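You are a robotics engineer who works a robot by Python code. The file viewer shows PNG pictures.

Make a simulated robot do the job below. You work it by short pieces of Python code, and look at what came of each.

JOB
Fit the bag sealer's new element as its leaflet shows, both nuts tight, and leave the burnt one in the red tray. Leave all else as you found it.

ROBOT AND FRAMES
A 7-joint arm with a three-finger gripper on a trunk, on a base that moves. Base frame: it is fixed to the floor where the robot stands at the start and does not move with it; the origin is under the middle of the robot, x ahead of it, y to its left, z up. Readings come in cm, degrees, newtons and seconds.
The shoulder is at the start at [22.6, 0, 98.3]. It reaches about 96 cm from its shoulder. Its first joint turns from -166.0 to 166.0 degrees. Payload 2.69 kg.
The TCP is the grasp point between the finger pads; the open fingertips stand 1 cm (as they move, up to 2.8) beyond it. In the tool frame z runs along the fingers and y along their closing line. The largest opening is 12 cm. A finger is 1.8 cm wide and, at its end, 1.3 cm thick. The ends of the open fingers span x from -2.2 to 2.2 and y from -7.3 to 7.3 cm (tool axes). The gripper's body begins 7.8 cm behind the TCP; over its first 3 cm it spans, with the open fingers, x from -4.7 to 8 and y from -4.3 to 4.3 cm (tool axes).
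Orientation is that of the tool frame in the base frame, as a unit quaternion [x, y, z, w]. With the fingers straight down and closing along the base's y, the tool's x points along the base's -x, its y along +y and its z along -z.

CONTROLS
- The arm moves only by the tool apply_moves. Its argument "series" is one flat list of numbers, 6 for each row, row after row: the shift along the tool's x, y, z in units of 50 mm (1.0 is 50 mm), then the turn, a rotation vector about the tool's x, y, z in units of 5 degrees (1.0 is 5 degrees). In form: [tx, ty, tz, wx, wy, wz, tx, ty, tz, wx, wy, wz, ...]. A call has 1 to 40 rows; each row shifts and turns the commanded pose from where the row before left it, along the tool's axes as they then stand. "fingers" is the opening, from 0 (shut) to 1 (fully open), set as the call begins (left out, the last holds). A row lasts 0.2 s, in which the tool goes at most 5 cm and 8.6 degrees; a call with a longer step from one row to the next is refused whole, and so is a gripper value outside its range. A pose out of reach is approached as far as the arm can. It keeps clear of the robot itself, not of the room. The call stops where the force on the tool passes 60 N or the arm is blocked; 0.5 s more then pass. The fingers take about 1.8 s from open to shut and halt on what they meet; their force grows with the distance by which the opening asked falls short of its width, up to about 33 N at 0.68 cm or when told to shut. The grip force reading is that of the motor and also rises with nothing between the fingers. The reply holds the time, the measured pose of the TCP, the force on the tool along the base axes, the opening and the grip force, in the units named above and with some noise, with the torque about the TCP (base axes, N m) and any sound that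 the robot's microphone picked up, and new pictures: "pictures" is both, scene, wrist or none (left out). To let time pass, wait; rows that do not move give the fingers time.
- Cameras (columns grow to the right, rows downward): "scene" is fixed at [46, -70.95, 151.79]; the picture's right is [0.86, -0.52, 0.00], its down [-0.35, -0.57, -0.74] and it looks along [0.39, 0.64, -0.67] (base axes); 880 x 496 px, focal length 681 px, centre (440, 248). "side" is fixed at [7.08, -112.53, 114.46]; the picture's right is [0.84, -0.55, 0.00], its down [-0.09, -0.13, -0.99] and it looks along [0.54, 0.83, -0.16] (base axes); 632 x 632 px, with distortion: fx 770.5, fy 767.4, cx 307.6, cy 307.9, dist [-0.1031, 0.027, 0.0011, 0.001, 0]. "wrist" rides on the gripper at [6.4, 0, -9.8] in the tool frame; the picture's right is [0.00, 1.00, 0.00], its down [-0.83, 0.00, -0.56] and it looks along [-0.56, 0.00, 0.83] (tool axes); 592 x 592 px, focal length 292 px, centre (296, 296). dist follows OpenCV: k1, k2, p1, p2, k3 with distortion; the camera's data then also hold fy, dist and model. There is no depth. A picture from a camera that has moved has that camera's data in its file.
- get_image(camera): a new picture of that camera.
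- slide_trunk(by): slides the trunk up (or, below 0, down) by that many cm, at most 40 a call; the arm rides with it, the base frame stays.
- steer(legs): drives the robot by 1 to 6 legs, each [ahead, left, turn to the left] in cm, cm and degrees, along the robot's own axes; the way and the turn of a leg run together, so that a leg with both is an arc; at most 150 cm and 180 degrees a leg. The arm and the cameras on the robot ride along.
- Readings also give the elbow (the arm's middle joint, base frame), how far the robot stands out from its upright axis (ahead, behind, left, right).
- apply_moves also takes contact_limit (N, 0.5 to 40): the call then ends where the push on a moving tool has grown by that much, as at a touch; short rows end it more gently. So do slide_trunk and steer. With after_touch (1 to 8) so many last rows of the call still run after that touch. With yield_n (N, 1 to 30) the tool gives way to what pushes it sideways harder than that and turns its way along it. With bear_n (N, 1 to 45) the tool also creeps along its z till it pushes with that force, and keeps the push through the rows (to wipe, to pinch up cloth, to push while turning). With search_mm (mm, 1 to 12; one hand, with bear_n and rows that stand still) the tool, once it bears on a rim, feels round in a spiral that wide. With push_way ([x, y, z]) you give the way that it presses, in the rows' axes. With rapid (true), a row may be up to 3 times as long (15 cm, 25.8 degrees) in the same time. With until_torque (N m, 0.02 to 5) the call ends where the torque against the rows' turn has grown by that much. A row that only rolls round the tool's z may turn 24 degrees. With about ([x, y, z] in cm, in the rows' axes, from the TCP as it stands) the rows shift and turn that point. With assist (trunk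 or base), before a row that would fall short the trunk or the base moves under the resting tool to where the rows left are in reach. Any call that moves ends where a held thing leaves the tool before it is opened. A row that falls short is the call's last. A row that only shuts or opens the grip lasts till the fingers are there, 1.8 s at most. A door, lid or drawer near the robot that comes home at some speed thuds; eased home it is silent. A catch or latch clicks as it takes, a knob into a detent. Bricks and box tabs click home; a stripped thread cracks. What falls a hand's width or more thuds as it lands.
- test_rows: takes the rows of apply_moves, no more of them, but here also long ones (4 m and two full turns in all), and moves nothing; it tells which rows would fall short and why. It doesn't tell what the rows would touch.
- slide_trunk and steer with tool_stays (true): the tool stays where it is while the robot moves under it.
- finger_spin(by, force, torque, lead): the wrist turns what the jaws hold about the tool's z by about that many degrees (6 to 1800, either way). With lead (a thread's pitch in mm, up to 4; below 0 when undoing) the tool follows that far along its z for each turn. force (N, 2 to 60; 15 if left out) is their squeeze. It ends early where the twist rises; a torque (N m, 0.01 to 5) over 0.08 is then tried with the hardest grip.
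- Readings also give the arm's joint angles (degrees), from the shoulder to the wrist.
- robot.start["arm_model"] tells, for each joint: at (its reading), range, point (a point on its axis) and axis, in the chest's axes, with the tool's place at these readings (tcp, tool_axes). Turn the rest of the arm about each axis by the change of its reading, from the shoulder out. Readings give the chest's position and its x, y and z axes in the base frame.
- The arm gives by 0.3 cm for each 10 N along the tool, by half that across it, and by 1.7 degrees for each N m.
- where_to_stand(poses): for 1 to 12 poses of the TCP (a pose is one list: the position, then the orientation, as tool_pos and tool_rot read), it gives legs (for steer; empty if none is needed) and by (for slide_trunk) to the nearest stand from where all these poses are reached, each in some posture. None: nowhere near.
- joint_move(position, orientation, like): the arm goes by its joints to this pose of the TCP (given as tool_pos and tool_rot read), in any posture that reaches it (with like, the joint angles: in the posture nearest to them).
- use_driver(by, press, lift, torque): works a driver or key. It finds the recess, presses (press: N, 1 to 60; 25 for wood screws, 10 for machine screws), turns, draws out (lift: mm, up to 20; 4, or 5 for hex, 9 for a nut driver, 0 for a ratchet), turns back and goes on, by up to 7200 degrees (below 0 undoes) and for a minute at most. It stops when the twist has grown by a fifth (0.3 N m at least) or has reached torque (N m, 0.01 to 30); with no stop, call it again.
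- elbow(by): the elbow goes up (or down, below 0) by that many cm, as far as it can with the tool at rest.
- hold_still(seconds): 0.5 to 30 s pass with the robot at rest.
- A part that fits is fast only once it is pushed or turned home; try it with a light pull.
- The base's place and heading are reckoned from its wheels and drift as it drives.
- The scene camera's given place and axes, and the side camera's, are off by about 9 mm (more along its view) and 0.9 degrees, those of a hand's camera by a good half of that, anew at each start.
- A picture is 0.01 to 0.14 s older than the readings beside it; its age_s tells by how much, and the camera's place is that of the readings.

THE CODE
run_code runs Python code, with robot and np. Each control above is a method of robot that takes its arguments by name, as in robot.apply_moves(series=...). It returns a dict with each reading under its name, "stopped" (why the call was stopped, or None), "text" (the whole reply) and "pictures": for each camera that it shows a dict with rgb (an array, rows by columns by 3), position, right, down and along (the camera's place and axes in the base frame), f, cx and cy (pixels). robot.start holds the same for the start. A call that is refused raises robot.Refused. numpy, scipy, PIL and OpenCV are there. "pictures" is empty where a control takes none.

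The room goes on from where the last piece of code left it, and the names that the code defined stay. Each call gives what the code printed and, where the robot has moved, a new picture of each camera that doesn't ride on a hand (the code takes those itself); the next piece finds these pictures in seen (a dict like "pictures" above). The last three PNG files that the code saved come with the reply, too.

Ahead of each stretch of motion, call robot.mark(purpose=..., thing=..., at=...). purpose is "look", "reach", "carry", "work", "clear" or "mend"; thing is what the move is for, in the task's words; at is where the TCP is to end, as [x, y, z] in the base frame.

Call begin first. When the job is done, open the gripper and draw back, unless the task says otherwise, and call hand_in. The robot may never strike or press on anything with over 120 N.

Request:
begin()

```text
The code runs in /workdir/runs/start0.
time_s: 0.0
tool_pos: [49.03, -17.09, 100.58]
tool_rot: [0.001, 1.0, 0.0, 0.0]
force: [0.1, 0.3, 0.3]
torque: [0.01, 0.02, 0.02]
grip_width: 11.98
finger_force: 0.0
joint angles: [-37.3, 112.3, 56.3, 122.6, 52.2, 103.2, 83.4]
elbow: [50.28, 17.39, 113.93]
trunk travel left (down, up): [-56.0, 5.3]
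robot x, y, heading: [-0.26, 0.09, 0.1]
stands out: [57.7, 30.6, 30.6, 30.6]
chest position: [12.59, 0.02, 98.4]
chest axes: [[1.0, 0.0, 0.0], [0.0, 1.0, 0.0], [0.0, 0.0, 1.0]]
at 0 s; pictures: scene, side
```

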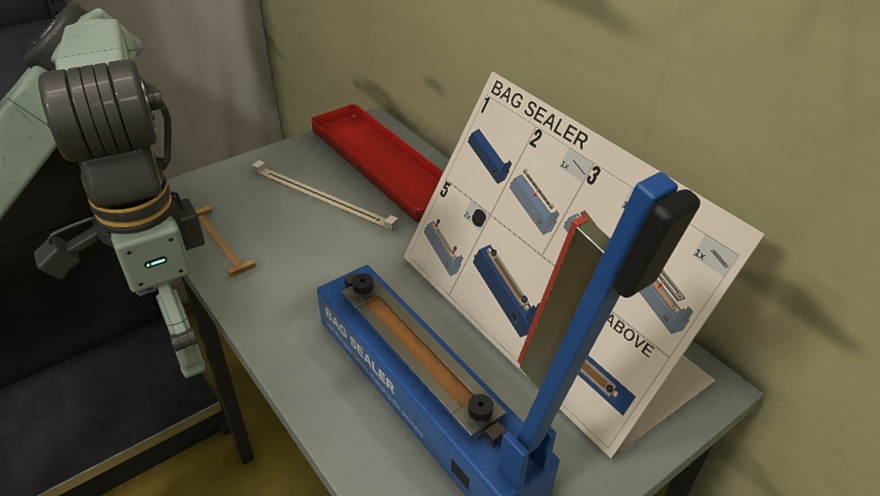

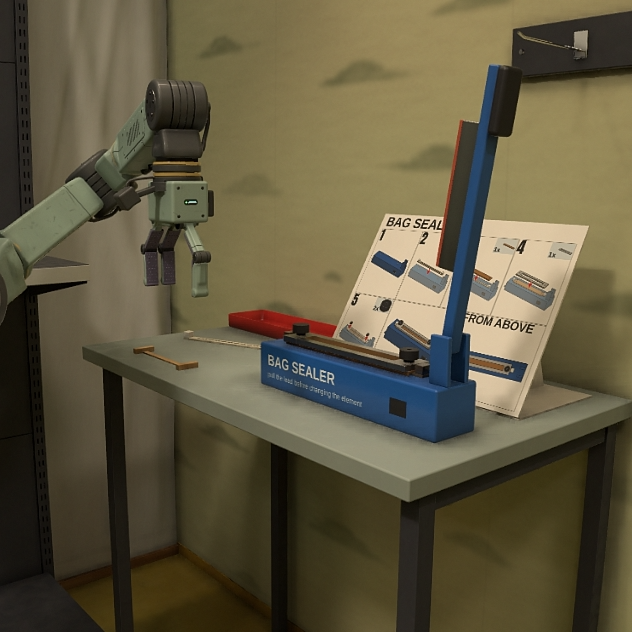

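```python
from PIL import Image
import cv2
print(robot.start.keys())
print(robot.start['text'])
print(robot.start['arm_model'])
P={}
for c in ['scene','side','wrist']:
    r=robot.get_image(camera=c)
    P[c]=r['pictures'][c]
    print(c,{k:v for k,v in P[c].items() if k!='rgb'})
def crop(p,box,s,name):
    im=Image.fromarray(p['rgb']).crop(box)
    im=im.resize((int(im.width*s),int(im.height*s)),Image.LANCZOS); im.save(name)
crop(P['scene'],(390,60,780,470),3,'a.png')
crop(P['side'],(320,200,600,430),4,'b.png')
crop(P['wrist'],(0,0,592,592),1.7,'c.png')
```

```text
dict_keys(['stopped', 'text', 'time_s', 'tool_pos', 'tool_rot', 'force', 'torque', 'grip_width', 'finger_force', 'joint angles', 'elbow', 'trunk travel left (down, up)', 'robot x, y, heading', 'stands out', 'chest position', 'chest axes', 'pictures', 'arm_model'])
time_s: 0.0
tool_pos: [49.03, -17.09, 100.58]
tool_rot: [0.001, 1.0, 0.0, 0.0]
force: [0.1, 0.3, 0.3]
torque: [0.01, 0.02, 0.02]
grip_width: 11.98
finger_force: 0.0
joint angles: [-37.3, 112.3, 56.3, 122.6, 52.2, 103.2, 83.4]
elbow: [50.28, 17.39, 113.93]
trunk travel left (down, up): [-56.0, 5.3]
robot x, y, heading: [-0.26, 0.09, 0.1]
stands out: [57.7, 30.6, 30.6, 30.6]
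chest position: [12.59, 0.02, 98.4]
chest axes: [[1.0, 0.0, 0.0], [0.0, 1.0, 0.0], [0.0, 0.0, 1.0]]
{'at': [-37.32, 112.27, 56.26, 122.6, 52.22, 103.22, 83.37], 'range': [[-164.0, 164.0], [-66.0, 124.0], [-147.0, 147.0], [2.0, 147.0], [-164.0, 164.0], [-115.0, 115.0], [-172.0, 172.0]], 'point': [[10.0, 0.0, 10.0], [10.0, 0.0, 0.0], [17.95, 6.06, 4.09], [37.68, 17.41, 15.46], [39.21, 6.44, 20.2], [36.45, -17.23, 25.8], [36.45, -17.23, 18.8]], 'axis': [[0.0, 0.0, -1.0], [0.6063, -0.7953, 0.0], [0.7359, 0.561, 0.379], [0.5874, -0.2506, -0.7696], [-0.1127, -0.9669, 0.2288], [0.9933, -0.1158, -0.0002], [-0.0002, -0.0001, -1.0]], 'slides': [False, False, False, False, False, False, False], 'tcp': [36.45, -17.23, 2.26], 'tool_axes': [[-1.0, 0.0004, 0.0002], [0.0004, 1.0, -0.0001], [-0.0002, -0.0001, -1.0]]}
scene {'position': array([ 46.  , -70.95, 151.79]), 'right': array([ 0.8554, -0.5179,  0.    ]), 'down': array([-0.3459, -0.5714, -0.7442]), 'along': array([ 0.3854,  0.6367, -0.6679]), 'f': 681.4, 'cx': 440.0, 'cy': 248.0, 'age_s': 0.037}
side {'position': array([   7.08, -112.53,  114.46]), 'right': array([ 0.8362, -0.5484,  0.    ]), 'down': array([-0.0851, -0.1297, -0.9879]), 'along': array([ 0.5417,  0.8261, -0.1551]), 'f': 770.5, 'cx': 307.6, 'cy': 307.9, 'fy': 767.4, 'dist': array([-0.1031,  0.027 ,  0.0011,  0.001 ,  0.    ]), 'model': 'radial', 'age_s': 0.029}
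wrist {'position': array([ 42.79, -17.18, 110.32]), 'right': array([-6.3e-03,  1.0e+00,  8.0e-04]), 'down': array([0.8318, 0.0049, 0.5551]), 'along': array([ 0.5551,  0.0041, -0.8318]), 'f': 291.9, 'cx': 296.0, 'cy': 296.0, 'age_s': 0.038}
at 0 s; pictures: a.png, b.png, c.png
```

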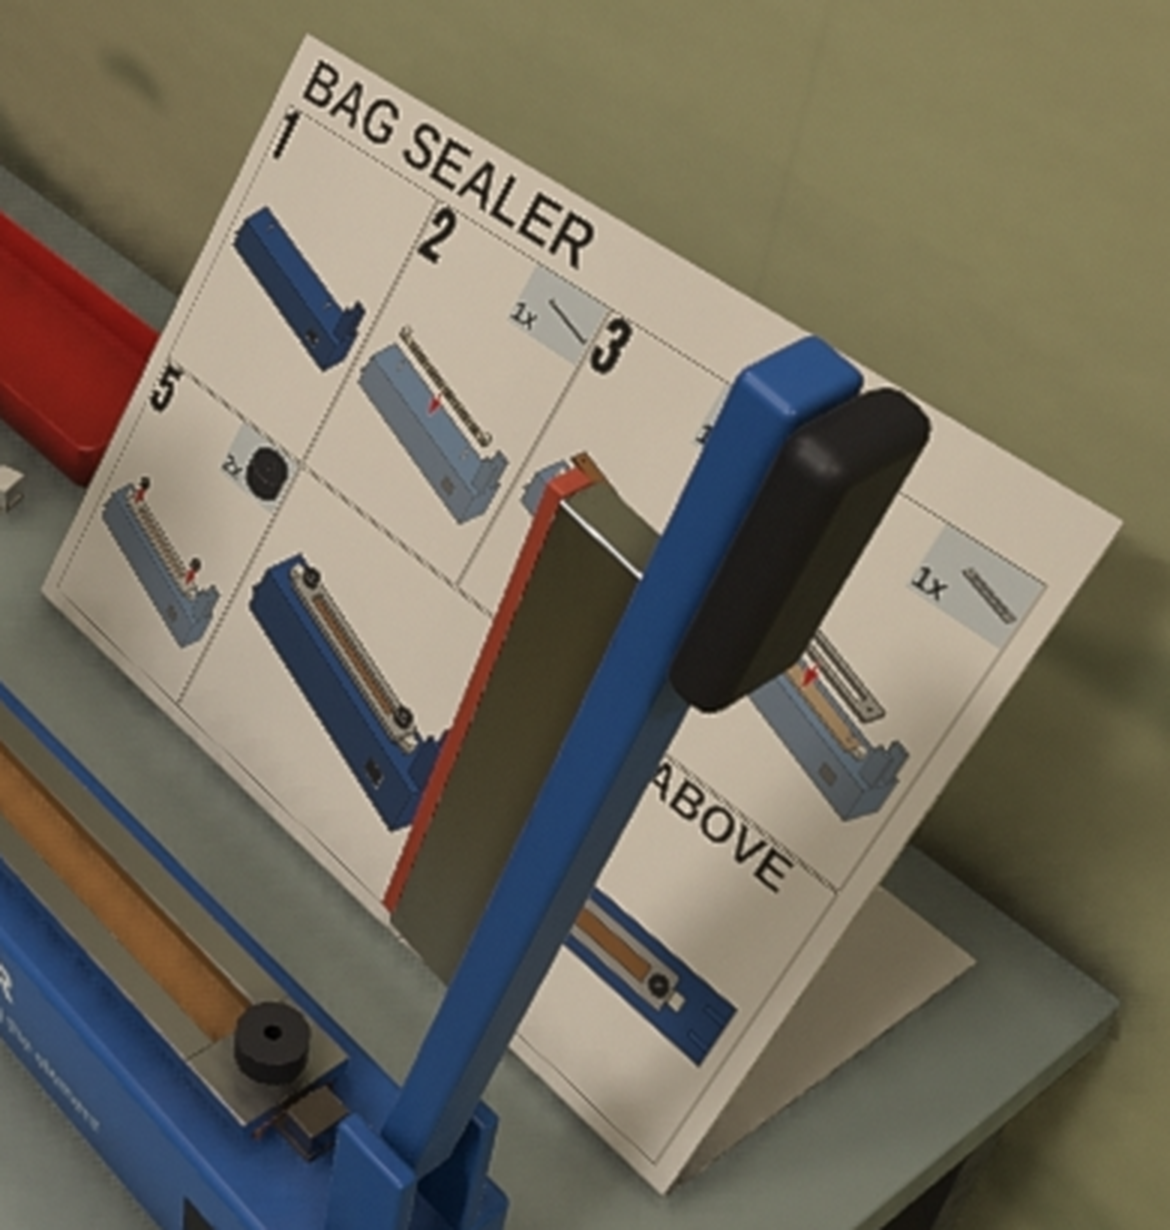

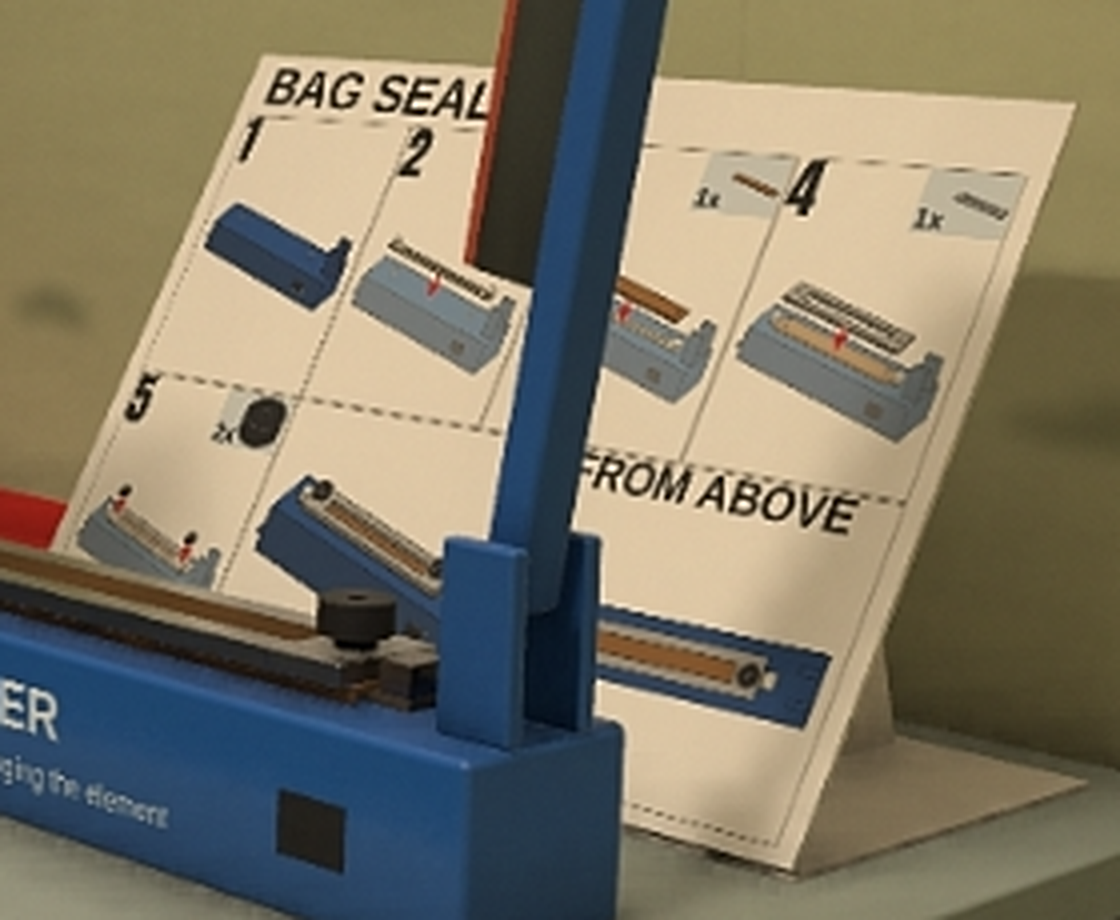

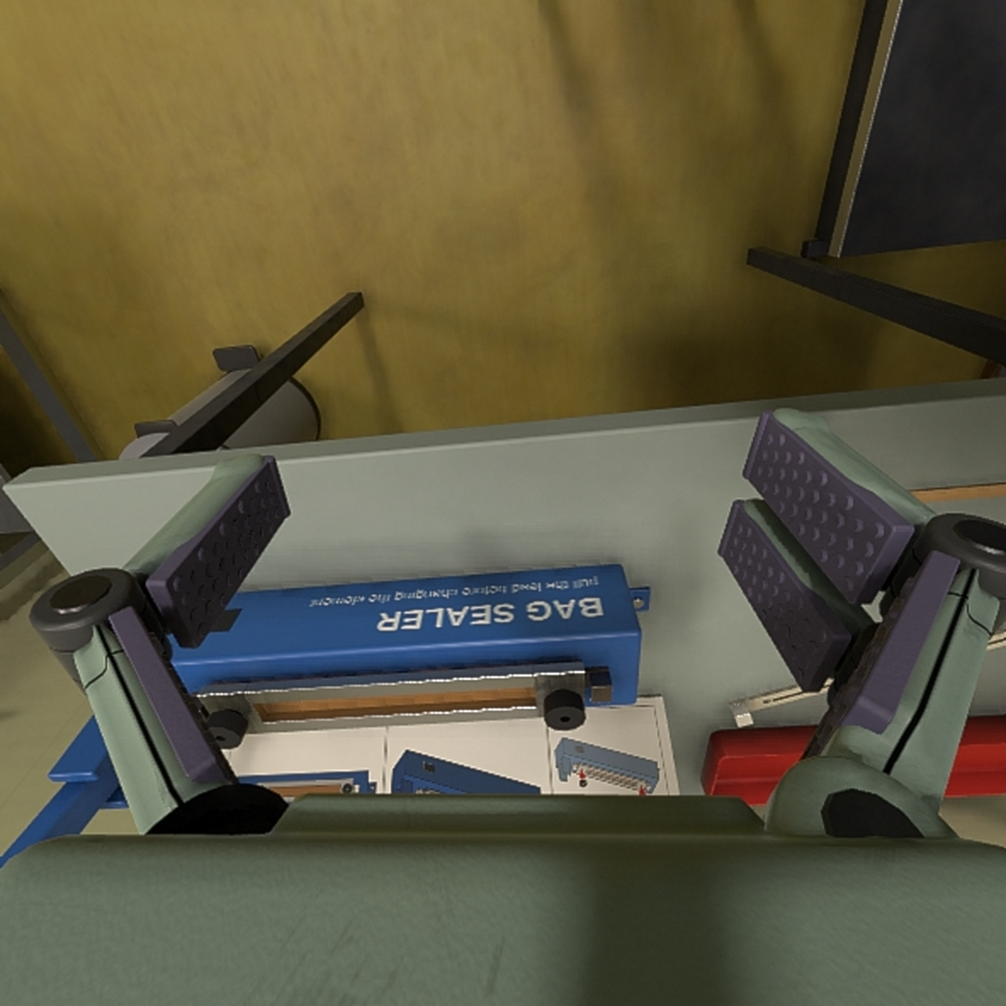

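```python
def avg(c,n=8):
    ps=[robot.get_image(camera=c)['pictures'][c] for i in range(n)]
    p=dict(ps[-1]); p['rgb']=np.mean([q['rgb'].astype(float) for q in ps],0).round().astype(np.uint8)
    for k in ['position','right','down','along']: p[k]=np.mean([q[k] for q in ps],0)
    return p
for c in P: P[c]=avg(c)
P0=dict(P)
crop(P['scene'],(300,250,580,496),4.5,'a.png')
crop(P['scene'],(170,90,460,300),4.5,'b.png')
crop(P['side'],(110,290,490,450),4,'c.png')
```

```text
at 0 s; pictures: a.png, b.png, c.png
```

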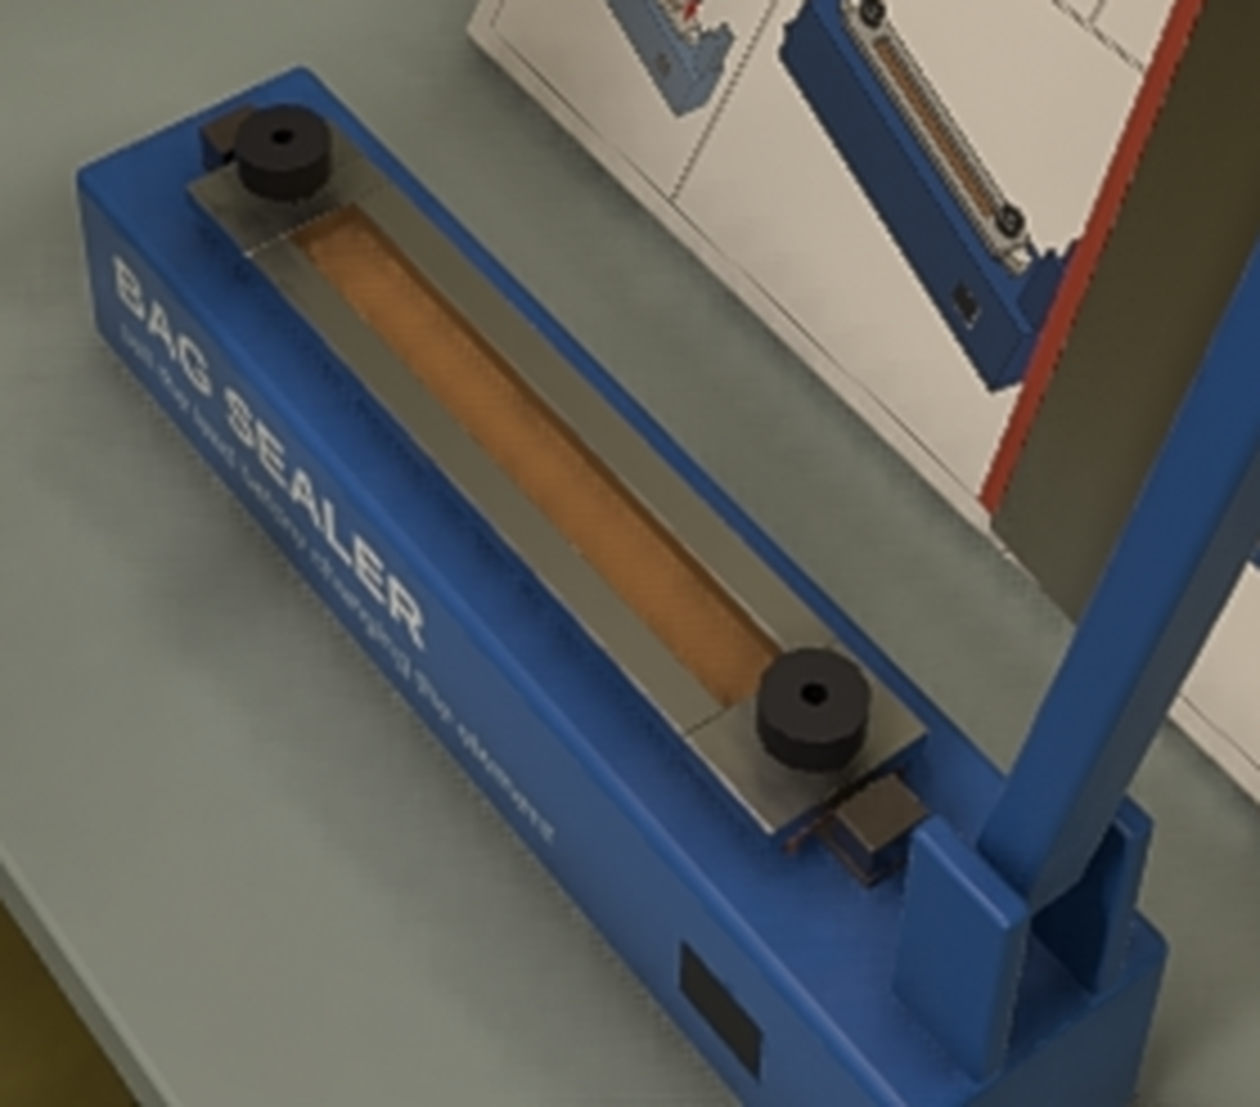

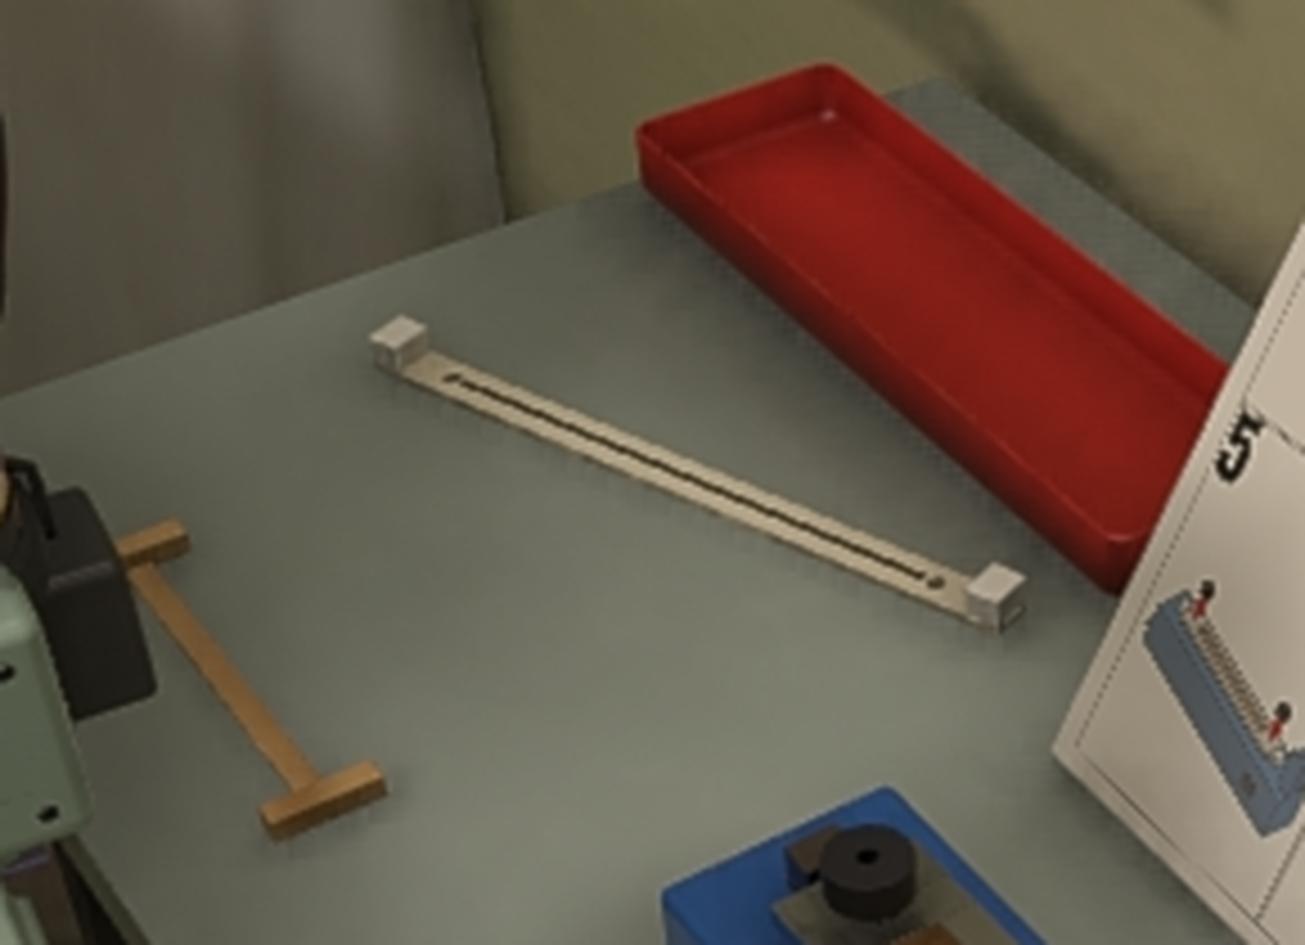

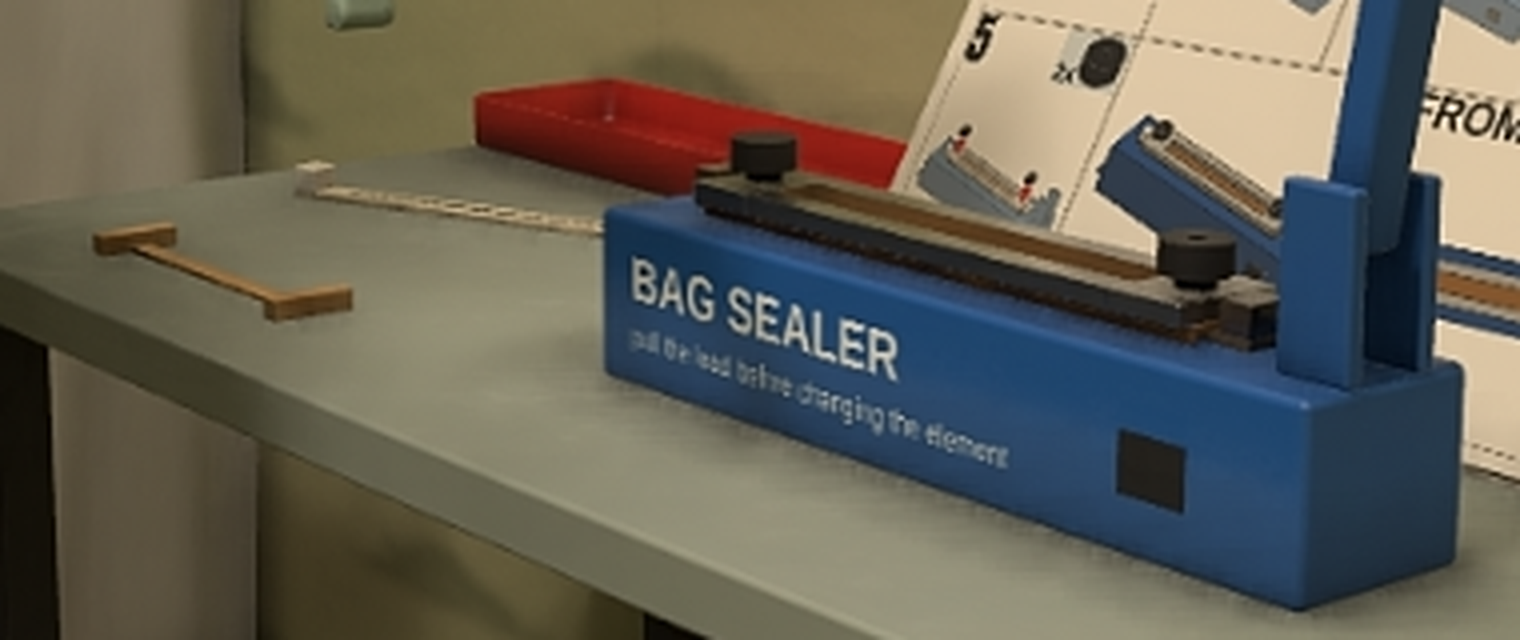

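```python
from scipy.spatial.transform import Rotation as Rot
np.set_printoptions(precision=2,suppress=True,linewidth=150)
def ray(p,u,v):
    if 'dist' in p:
        K=np.array([[p['f'],0,p['cx']],[0,p['fy'],p['cy']],[0,0,1]])
        x,y=cv2.undistortPoints(np.array([[[u,v]]],float),K,np.array(p['dist']))[0,0]
    else: x,y=(u-p['cx'])/p['f'],(v-p['cy'])/p['f']
    d=p['along']+x*p['right']+y*p['down']
    return np.array(p['position'],float),d/np.linalg.norm(d)
def proj(p,X):
    X=np.atleast_2d(np.array(X,float))-p['position']
    c=np.stack([X@p['right'],X@p['down'],X@p['along']],1)
    if 'dist' in p:
        K=np.array([[p['f'],0,p['cx']],[0,p['fy'],p['cy']],[0,0,1]])
        return cv2.projectPoints(c,np.zeros(3),np.zeros(3),K,np.array(p['dist']))[0][:,0]
    return np.stack([p['cx']+p['f']*c[:,0]/c[:,2],p['cy']+p['f']*c[:,1]/c[:,2]],1)
def tri(obs):
    A=np.zeros((3,3));b=np.zeros(3);rs=[ray(*o) for o in obs]
    for o,d in rs:
        M=np.eye(3)-np.outer(d,d);A+=M;b+=M@o
    X=np.linalg.solve(A,b)
    return X,np.array([np.linalg.norm(np.cross(X-o,d)) for o,d in rs])
def onz(p,u,v,z):
    o,d=ray(p,u,v);return o+d*(z-o[2])/d[2]
S,D,W=P['scene'],P['side'],P['wrist']
a=lambda x,y:(S,300+x/4.5,250+y/4.5)
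b=lambda x,y:(S,170+x/4.5,90+y/4.5)
c=lambda x,y:(D,110+x/4,290+y/4)
w=lambda x,y:(W,x/1.7,y/1.7)
for n,o in dict(nutL=[a(283,136),c(763,136),w(565,718)],nutR=[a(814,693),c(1197,238),w(226,737)],
  nutL2=[a(283,136),c(763,136)],nutR2=[a(814,693),c(1197,238)],
  bodyFL=[a(79,175),c(606,212),w(641,627)],bodyFLb=[a(99,330),c(606,372),w(622,565)],bodyBR=[a(1166,942),c(1462,368)],
  frameFL=[a(188,188),c(697,183)],frameFR=[a(773,832),c(1183,305)],
  blockR=[a(880,812),c(1252,296)],
  newA=[b(399,329),c(314,166)],woodN1=[b(275,820),c(273,298)],woodN2=[b(385,778),c(352,290)],woodF=[b(187,533),c(175,228)],
  tray1=[b(638,130),c(476,96)],tray2=[b(828,64),c(612,80)],newB=[b(997,581),w(743,719)]).items(): print(n,*tri(o))
print(tri([(S,762,396),(D,640,398)]))
crop(W,(80,310,460,480),3.6,'c.png')
```

```text
nutL [ 69.55 -14.08  93.03] [0.94 0.92 0.72]
nutR [ 72.85 -35.88  92.1 ] [1.55 1.14 1.08]
nutL2 [ 68.53 -16.4   94.16] [0.3 0.3]
nutR2 [ 70.98 -38.34  93.8 ] [0.34 0.34]
bodyFL [65.05 -9.65 89.97] [0.91 0.85 0.74]
bodyFLb [65.1  -9.61 83.69] [1.21 0.7  0.96]
bodyBR [ 75.41 -45.98  90.44] [0.31 0.31]
frameFL [ 66.17 -15.33  92.46] [0.39 0.39]
frameFR [ 68.87 -40.08  92.21] [0.4 0.4]
blockR [ 71.09 -40.93  92.36] [0.33 0.33]
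newA [68.96 24.98 86.42] [0.19 0.19]
woodN1 [56.77  2.6  85.69] [0.28 0.28]
woodN2 [60.4   2.8  85.54] [0.31 0.31]
woodF [58.75 18.04 85.7 ] [0.25 0.25]
tray1 [81.2  31.01 87.95] [0.1 0.1]
tray2 [89.86 31.69 87.97] [0.13 0.13]
newB [82.21  3.66 84.42] [0.51 0.51]
(array([104.6 , -49.81,  84.5 ]), array([0.83, 0.83]))
at 0 s; pictures: c.png
```

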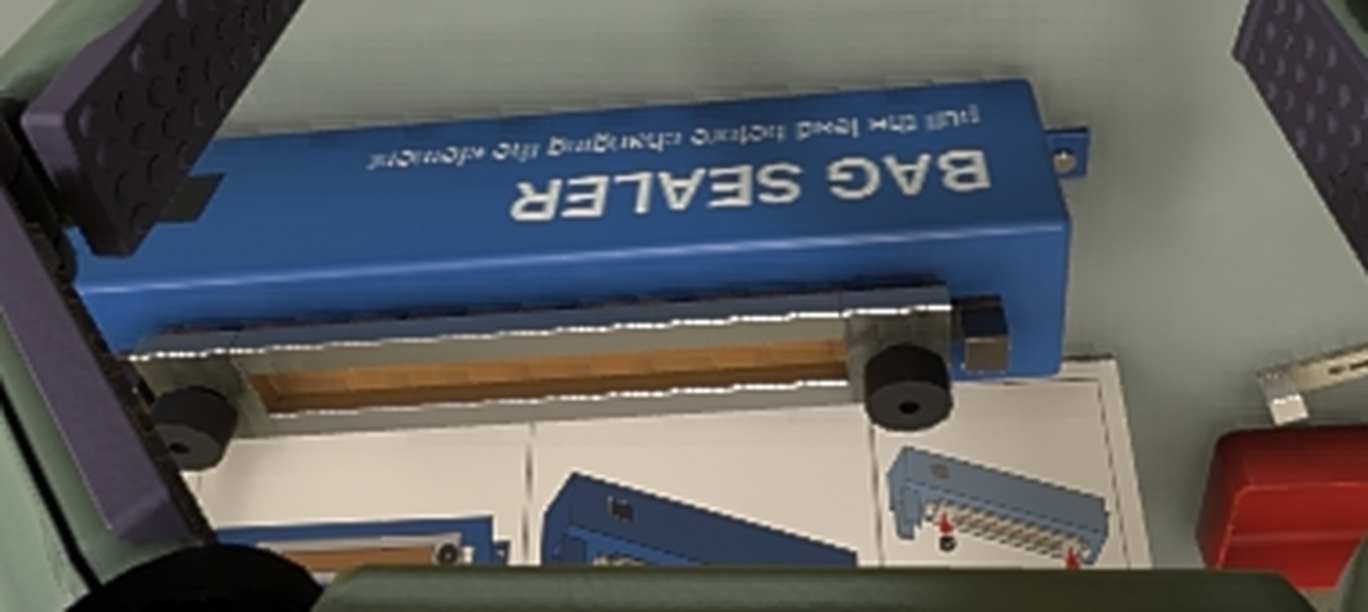

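```python
for i in range(4):
    r=robot.get_image(camera='wrist'); p=r['pictures']['wrist']
    print({k:v for k,v in r.items() if k not in('pictures','text')},p['position'],p['right']*100)
for n,o in dict(presserBot=[(S,519,362),(D,437,265)],presserTop=[(S,573,220),(D,459,121)],brk=[a(930,820),c(1287,180)],armTop=[(S,638,183),(D,489,66)],
   leafTL=[(S,492,71),(D,385,214)],leafTR=[(S,764,233),(D,589,226)],leafBR=[(S,612,458),(D,519,418)]).items(): print(n,*tri(o))
for uv in [(83,347),(410,482),(631,399)]: print(onz(D,*uv,84.8))
for uv in [(200,292),(335,496),(170,178),(378,107),(762,396)]: print(onz(S,*uv,84.8))
crop(S,(20,50,230,400),3,'a.png')
crop(D,(60,60,260,320),4,'b.png')
```

```text
{'stopped': None, 'taken': ''} [ 42.79 -17.18 110.32] [ -0.63 100.     0.08]
{'stopped': None, 'taken': ''} [ 42.79 -17.18 110.32] [ -0.63 100.     0.08]
{'stopped': None, 'taken': ''} [ 42.79 -17.18 110.32] [ -0.63 100.     0.08]
{'stopped': None, 'taken': ''} [ 42.79 -17.18 110.32] [ -0.63 100.     0.08]
presserBot [ 71.34 -42.82 105.12] [0.29 0.29]
presserTop [ 72.29 -45.24 122.35] [0.16 0.16]
brk [ 69.99 -43.74  96.67] [0.24 0.24]
armTop [ 72.47 -49.68 128.21] [0.15 0.15]
leafTL [ 93.83  -5.13 109.85] [0.09 0.09]
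leafTR [ 98.29 -44.8  109.33] [0.18 0.18]
leafBR [ 83.34 -46.42  84.48] [0.31 0.31]
[49.04 28.82 84.8 ]
[ 56.5  -56.17  84.8 ]
[103.17 -50.24  84.8 ]
[51.78  2.24 84.8 ]
[ 55.11 -34.66  84.8 ]
[55.29 31.06 84.8 ]
[95.42 33.6  84.8 ]
[103.7  -49.32  84.8 ]
at 0 s; pictures: a.png, b.png
```

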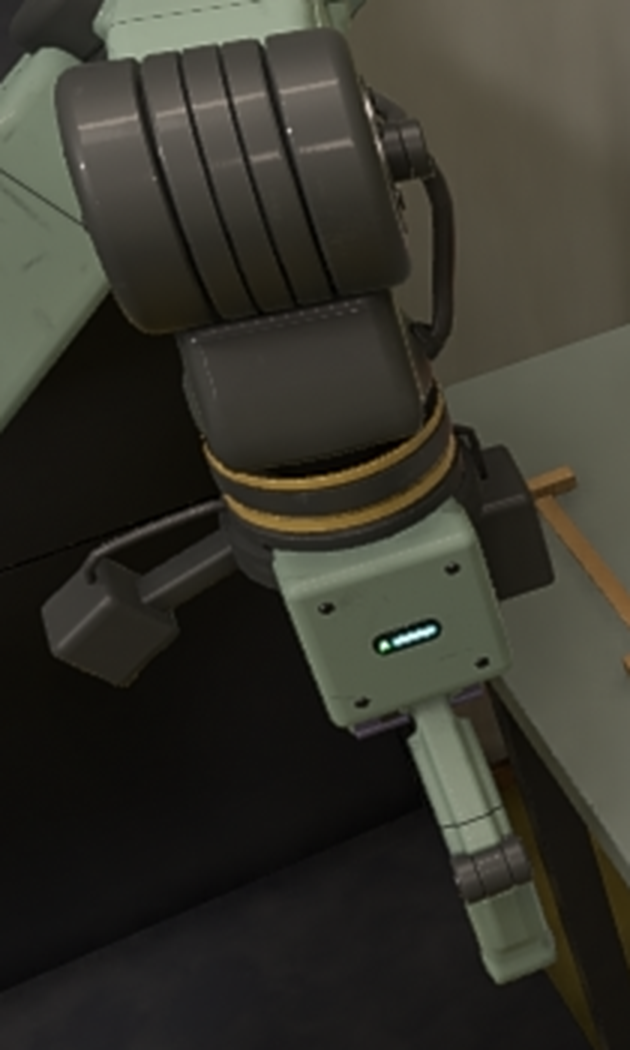

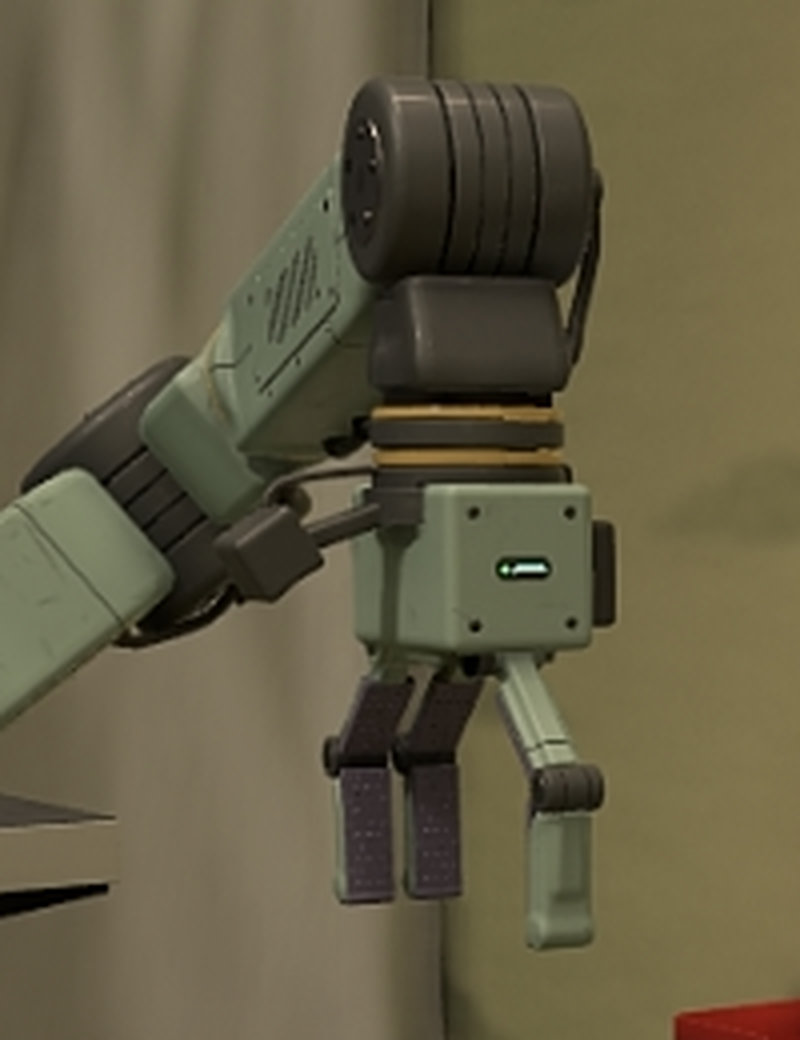

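```python
from scipy.spatial.transform import Slerp
last=robot.start
shots=[dict(p=P0['wrist'],r=robot.start)]
def Rh(h):
    h=np.radians(h);x=np.array([np.cos(h),np.sin(h),0]);z=np.array([0,0,-1.]);return Rot.from_matrix(np.stack([x,np.cross(z,x),z],1))
def pose(r=None):
    r=r or last
    return np.array(r['tool_pos'],float),Rot.from_quat(r['tool_rot'])
def head(R): x=R.as_matrix()[:,0]; return np.degrees(np.arctan2(x[1],x[0]))%360
def rows_from(poses,start=None):
    p,R=start or pose();out=[]
    for q,Q in poses:
        out+=list(R.inv().apply(q-p)/5)+list(np.degrees((R.inv()*Q).as_rotvec())/5);p,R=q,Q
    return [float(x) for x in out]
def line(wps,step=3,rstep=8,start=None):
    p,R=start or pose();out=[]
    for wp in wps:
        q,Q=np.array(wp[0],float),wp[1];st=wp[2] if len(wp)>2 else step
        rv=(R.inv()*Q).as_rotvec()
        n=max(1,int(np.ceil(np.linalg.norm(q-p)/st)),int(np.ceil(np.degrees(np.linalg.norm(rv))/rstep)))
        for i in range(1,n+1): out.append((p+(q-p)*i/n,R*Rot.from_rotvec(rv*i/n)))
        p,R=q,Q
    return out
def rep(r):
    p,R=pose(r)
    print('t',r['time_s'],'pos',p,'head %.2f'%head(R),'tilt',np.degrees(R.as_matrix()[:2,2]),'F',r['force'],'T',r['torque'],'w',r['grip_width'],'gf',r['finger_force'],'J',r['joint angles'],'stop',r['stopped'])
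    known=('time_s','tool_pos','tool_rot','force:','torque:','grip_width','finger_force','joint angles','elbow','trunk travel','robot x','stands out','chest ')
    for l in r['text'].split('\n'):
        if not l.startswith(known): print('   >',l)
def do(series,**k):
    global last
    last=robot.apply_moves(series=series,**k);rep(last);return last
def go(wps,step=3,rstep=8,still=0,**k):
    return do(rows_from(line(wps,step,rstep))+[0.]*6*still,**k)
def snap(name='w.png',s=2):
    p=avg('wrist',5);shots.append(dict(p=p,r=last));crop(p,(0,0,592,500),s,name);print('shot',len(shots)-1);return p
robot.mark(purpose='reach',thing='left nut',at=[69.5,-14.5,101])
go([([61,-16,101.5],Rh(235))],fingers=0.38);snap('a.png')
go([([69.5,-14.5,101],Rh(276.4))]);snap('b.png')
```

```text
t 1.9 pos [ 61.21 -16.01 101.53] head 235.03 tilt [-0.21  0.15] F [-0.1, 0.4, -0.1] T [0.0, 0.02, 0.01] w 4.58 gf 0.2 J [-37.8, 116.3, 67.8, 104.7, 58.1, 102.6, 49.3] stop None
   > joints allow a turn about the tool's z of: [130.0, -220.0]
shot 1
t 3.5 pos [ 69.32 -14.56 100.85] head 276.49 tilt [-0.23 -0.26] F [0.0, -0.3, 0.0] T [0.0, 0.01, 0.02] w 4.58 gf 0.0 J [-34.6, 117.3, 76.4, 91.0, 61.5, 101.3, 20.7] stop None
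   > joints allow a turn about the tool's z of: [150.0, -190.0]
shot 2
at 4 s; pictures: scene, side, a.png, b.png
```

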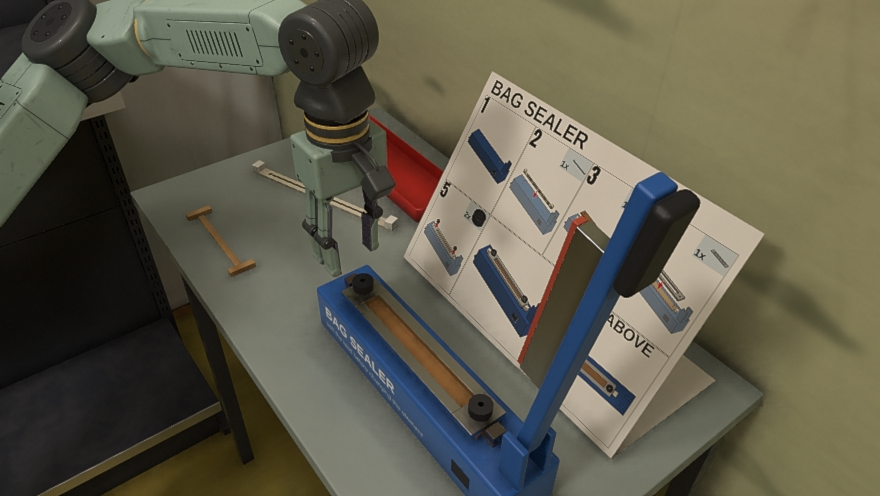

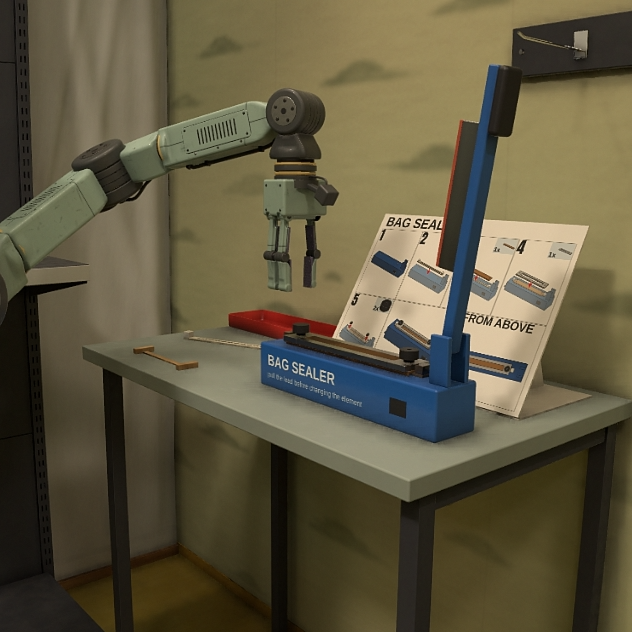

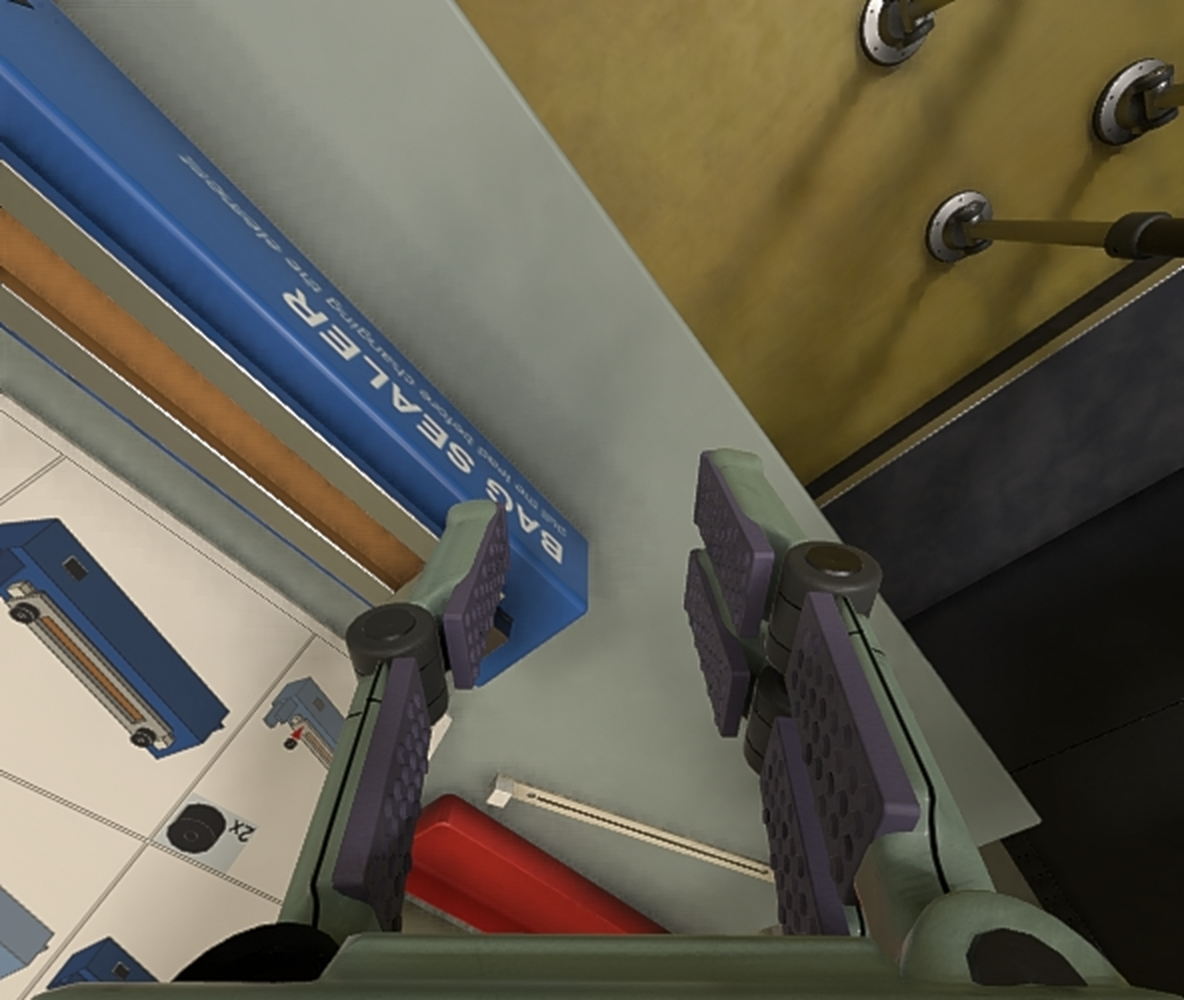

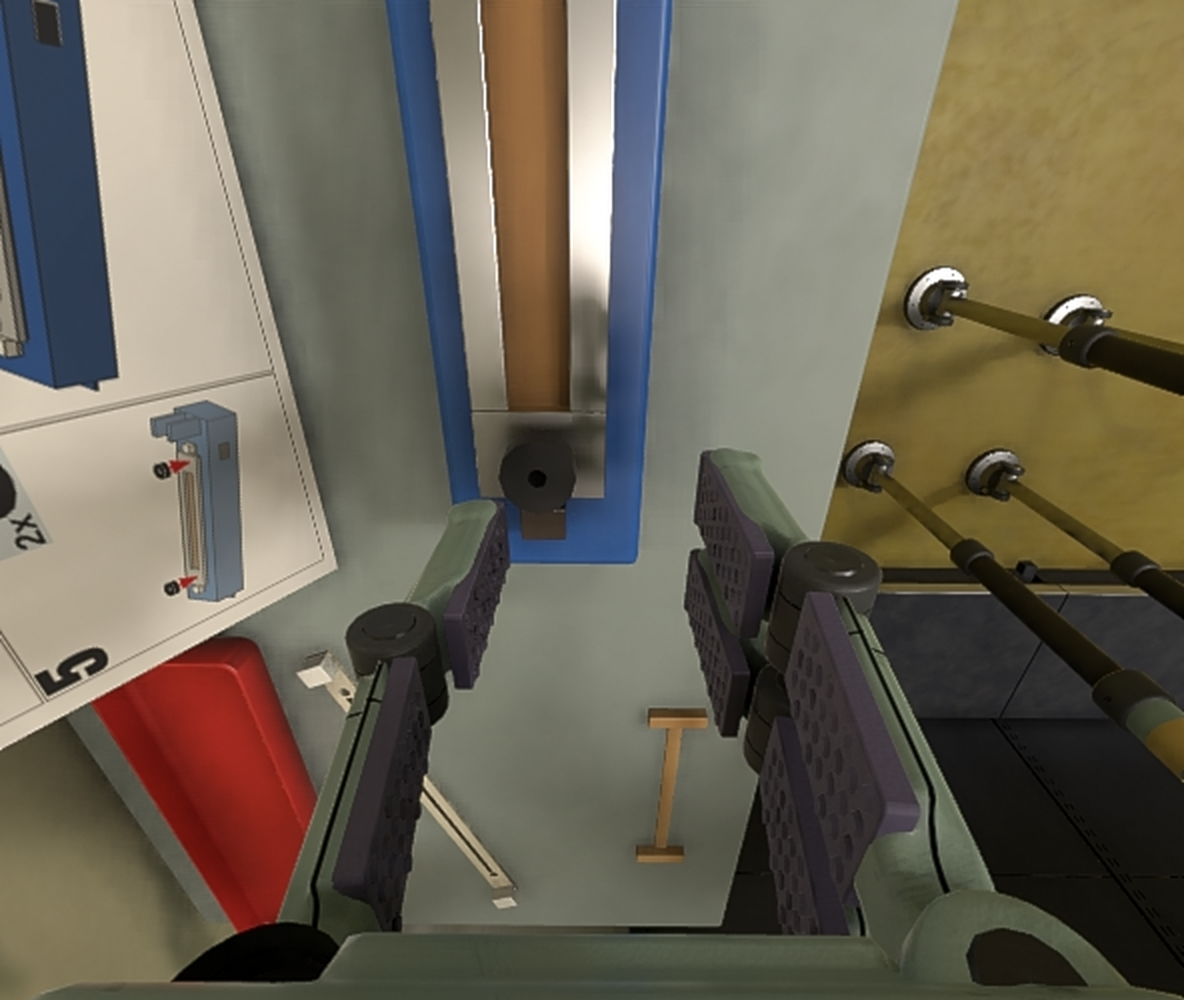

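```python
from PIL import ImageDraw
S=avg('scene');D=avg('side')
def cam(k): return S if k=='S' else D if k=='D' else shots[k]['p']
def tiles(items,name,half=12,s=10,cols=6):
    n=len(items);T=2*half*s;rows=(n+cols-1)//cols
    im=Image.new('RGB',(cols*(T+4),rows*(T+4)),'white');d=ImageDraw.Draw(im)
    for i,(lab,p,u,v) in enumerate(items):
        M=np.array([[s,0,T/2-0.5-s*(u-0.5)],[0,s,T/2-0.5-s*(v-0.5)]])
        t=cv2.warpAffine(p['rgb'],M,(T,T),flags=cv2.INTER_CUBIC).astype(float)
        t=np.clip((t-t.min())/(t.max()-t.min()+1)*255,0,255).astype(np.uint8)
        x,y=(i%cols)*(T+4),(i//cols)*(T+4);im.paste(Image.fromarray(t),(x,y))
        cx,cy=x+T/2,y+T/2
        d.line([cx-7,cy,cx+7,cy],fill='lime');d.line([cx,cy-7,cx,cy+7],fill='lime');d.text((x+2,y+2),lab,fill='yellow')
    im.save(name)
A=lambda x,y:(300+x/4.5,250+y/4.5);B=lambda x,y:(170+x/4.5,90+y/4.5);C=lambda x,y:(110+x/4,290+y/4);W0=lambda x,y:(80+x/3.6,310+y/3.6);H=lambda x,y:(x/2,y/2)
OB=dict(
 nutL={'S':A(283,136),'D':C(763,136),0:W0(909,407),2:H(537.5,479)},
 nutR={'S':A(814,693),'D':C(1197,238),0:W0(179,448)},
 leafBL={'S':A(467,33),0:W0(1114,360),2:H(338,568),1:H(452,719)},
 leafJ={2:H(273,373),1:H(314,635),'S':A(672,201)},
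 newB={'S':B(997,581),0:W0(1289,410),1:H(498,798),2:H(314,677)},
 newA={'S':B(399,329),'D':C(314,166),2:H(505,902)},
 holeB={'S':B(936,582),1:H(531,796),2:H(346,691)},
 tabFL={'S':(131,192),'D':(83,347),1:H(1041,822),2:H(722,925)},
 tabFR={'D':(410,482),0:(4/1.7,485/1.7)},
 frFL={'S':A(188,188),'D':C(697,183),0:W0(950,306),2:H(604,497.5)},
 frJ={'S':A(247,256),0:W0(843,314),2:H(606,411)},
 frFR={'S':A(773,832),'D':C(1183,305)},
 bodyFL={'S':A(79,175),'D':C(606,212),0:W0(1069,222),1:H(587,607),2:H(637,561)},
 sock={'S':A(720,1010),'D':C(1150,471)},
 woodN={'S':B(323,792),'D':C(309,295),2:H(678,720)},
 leafNut={'S':(390+267/3,60+474/3),1:H(196,828)},
 leafN1={'S':(390+145/3,60+484/3),1:H(291,744),2:H(172,588)},
 leafTL={'S':(492,71),'D':(385,214)},leafTR={'S':(764,233),'D':(589,226)},leafBR={'S':(612,458),'D':(519,418)},
 presB={'S':(519,362),'D':(437,265)},presT={'S':(573,220),'D':(459,121)},
)
it=[(f'{n} {k}',cam(k),*uv) for n,o in OB.items() for k,uv in o.items()]
print(len(it))
tiles(it[:24],'a.png');tiles(it[24:48],'b.png');tiles(it[48:],'c.png')
```

```text
64
at 4 s; pictures: a.png, b.png, c.png
```

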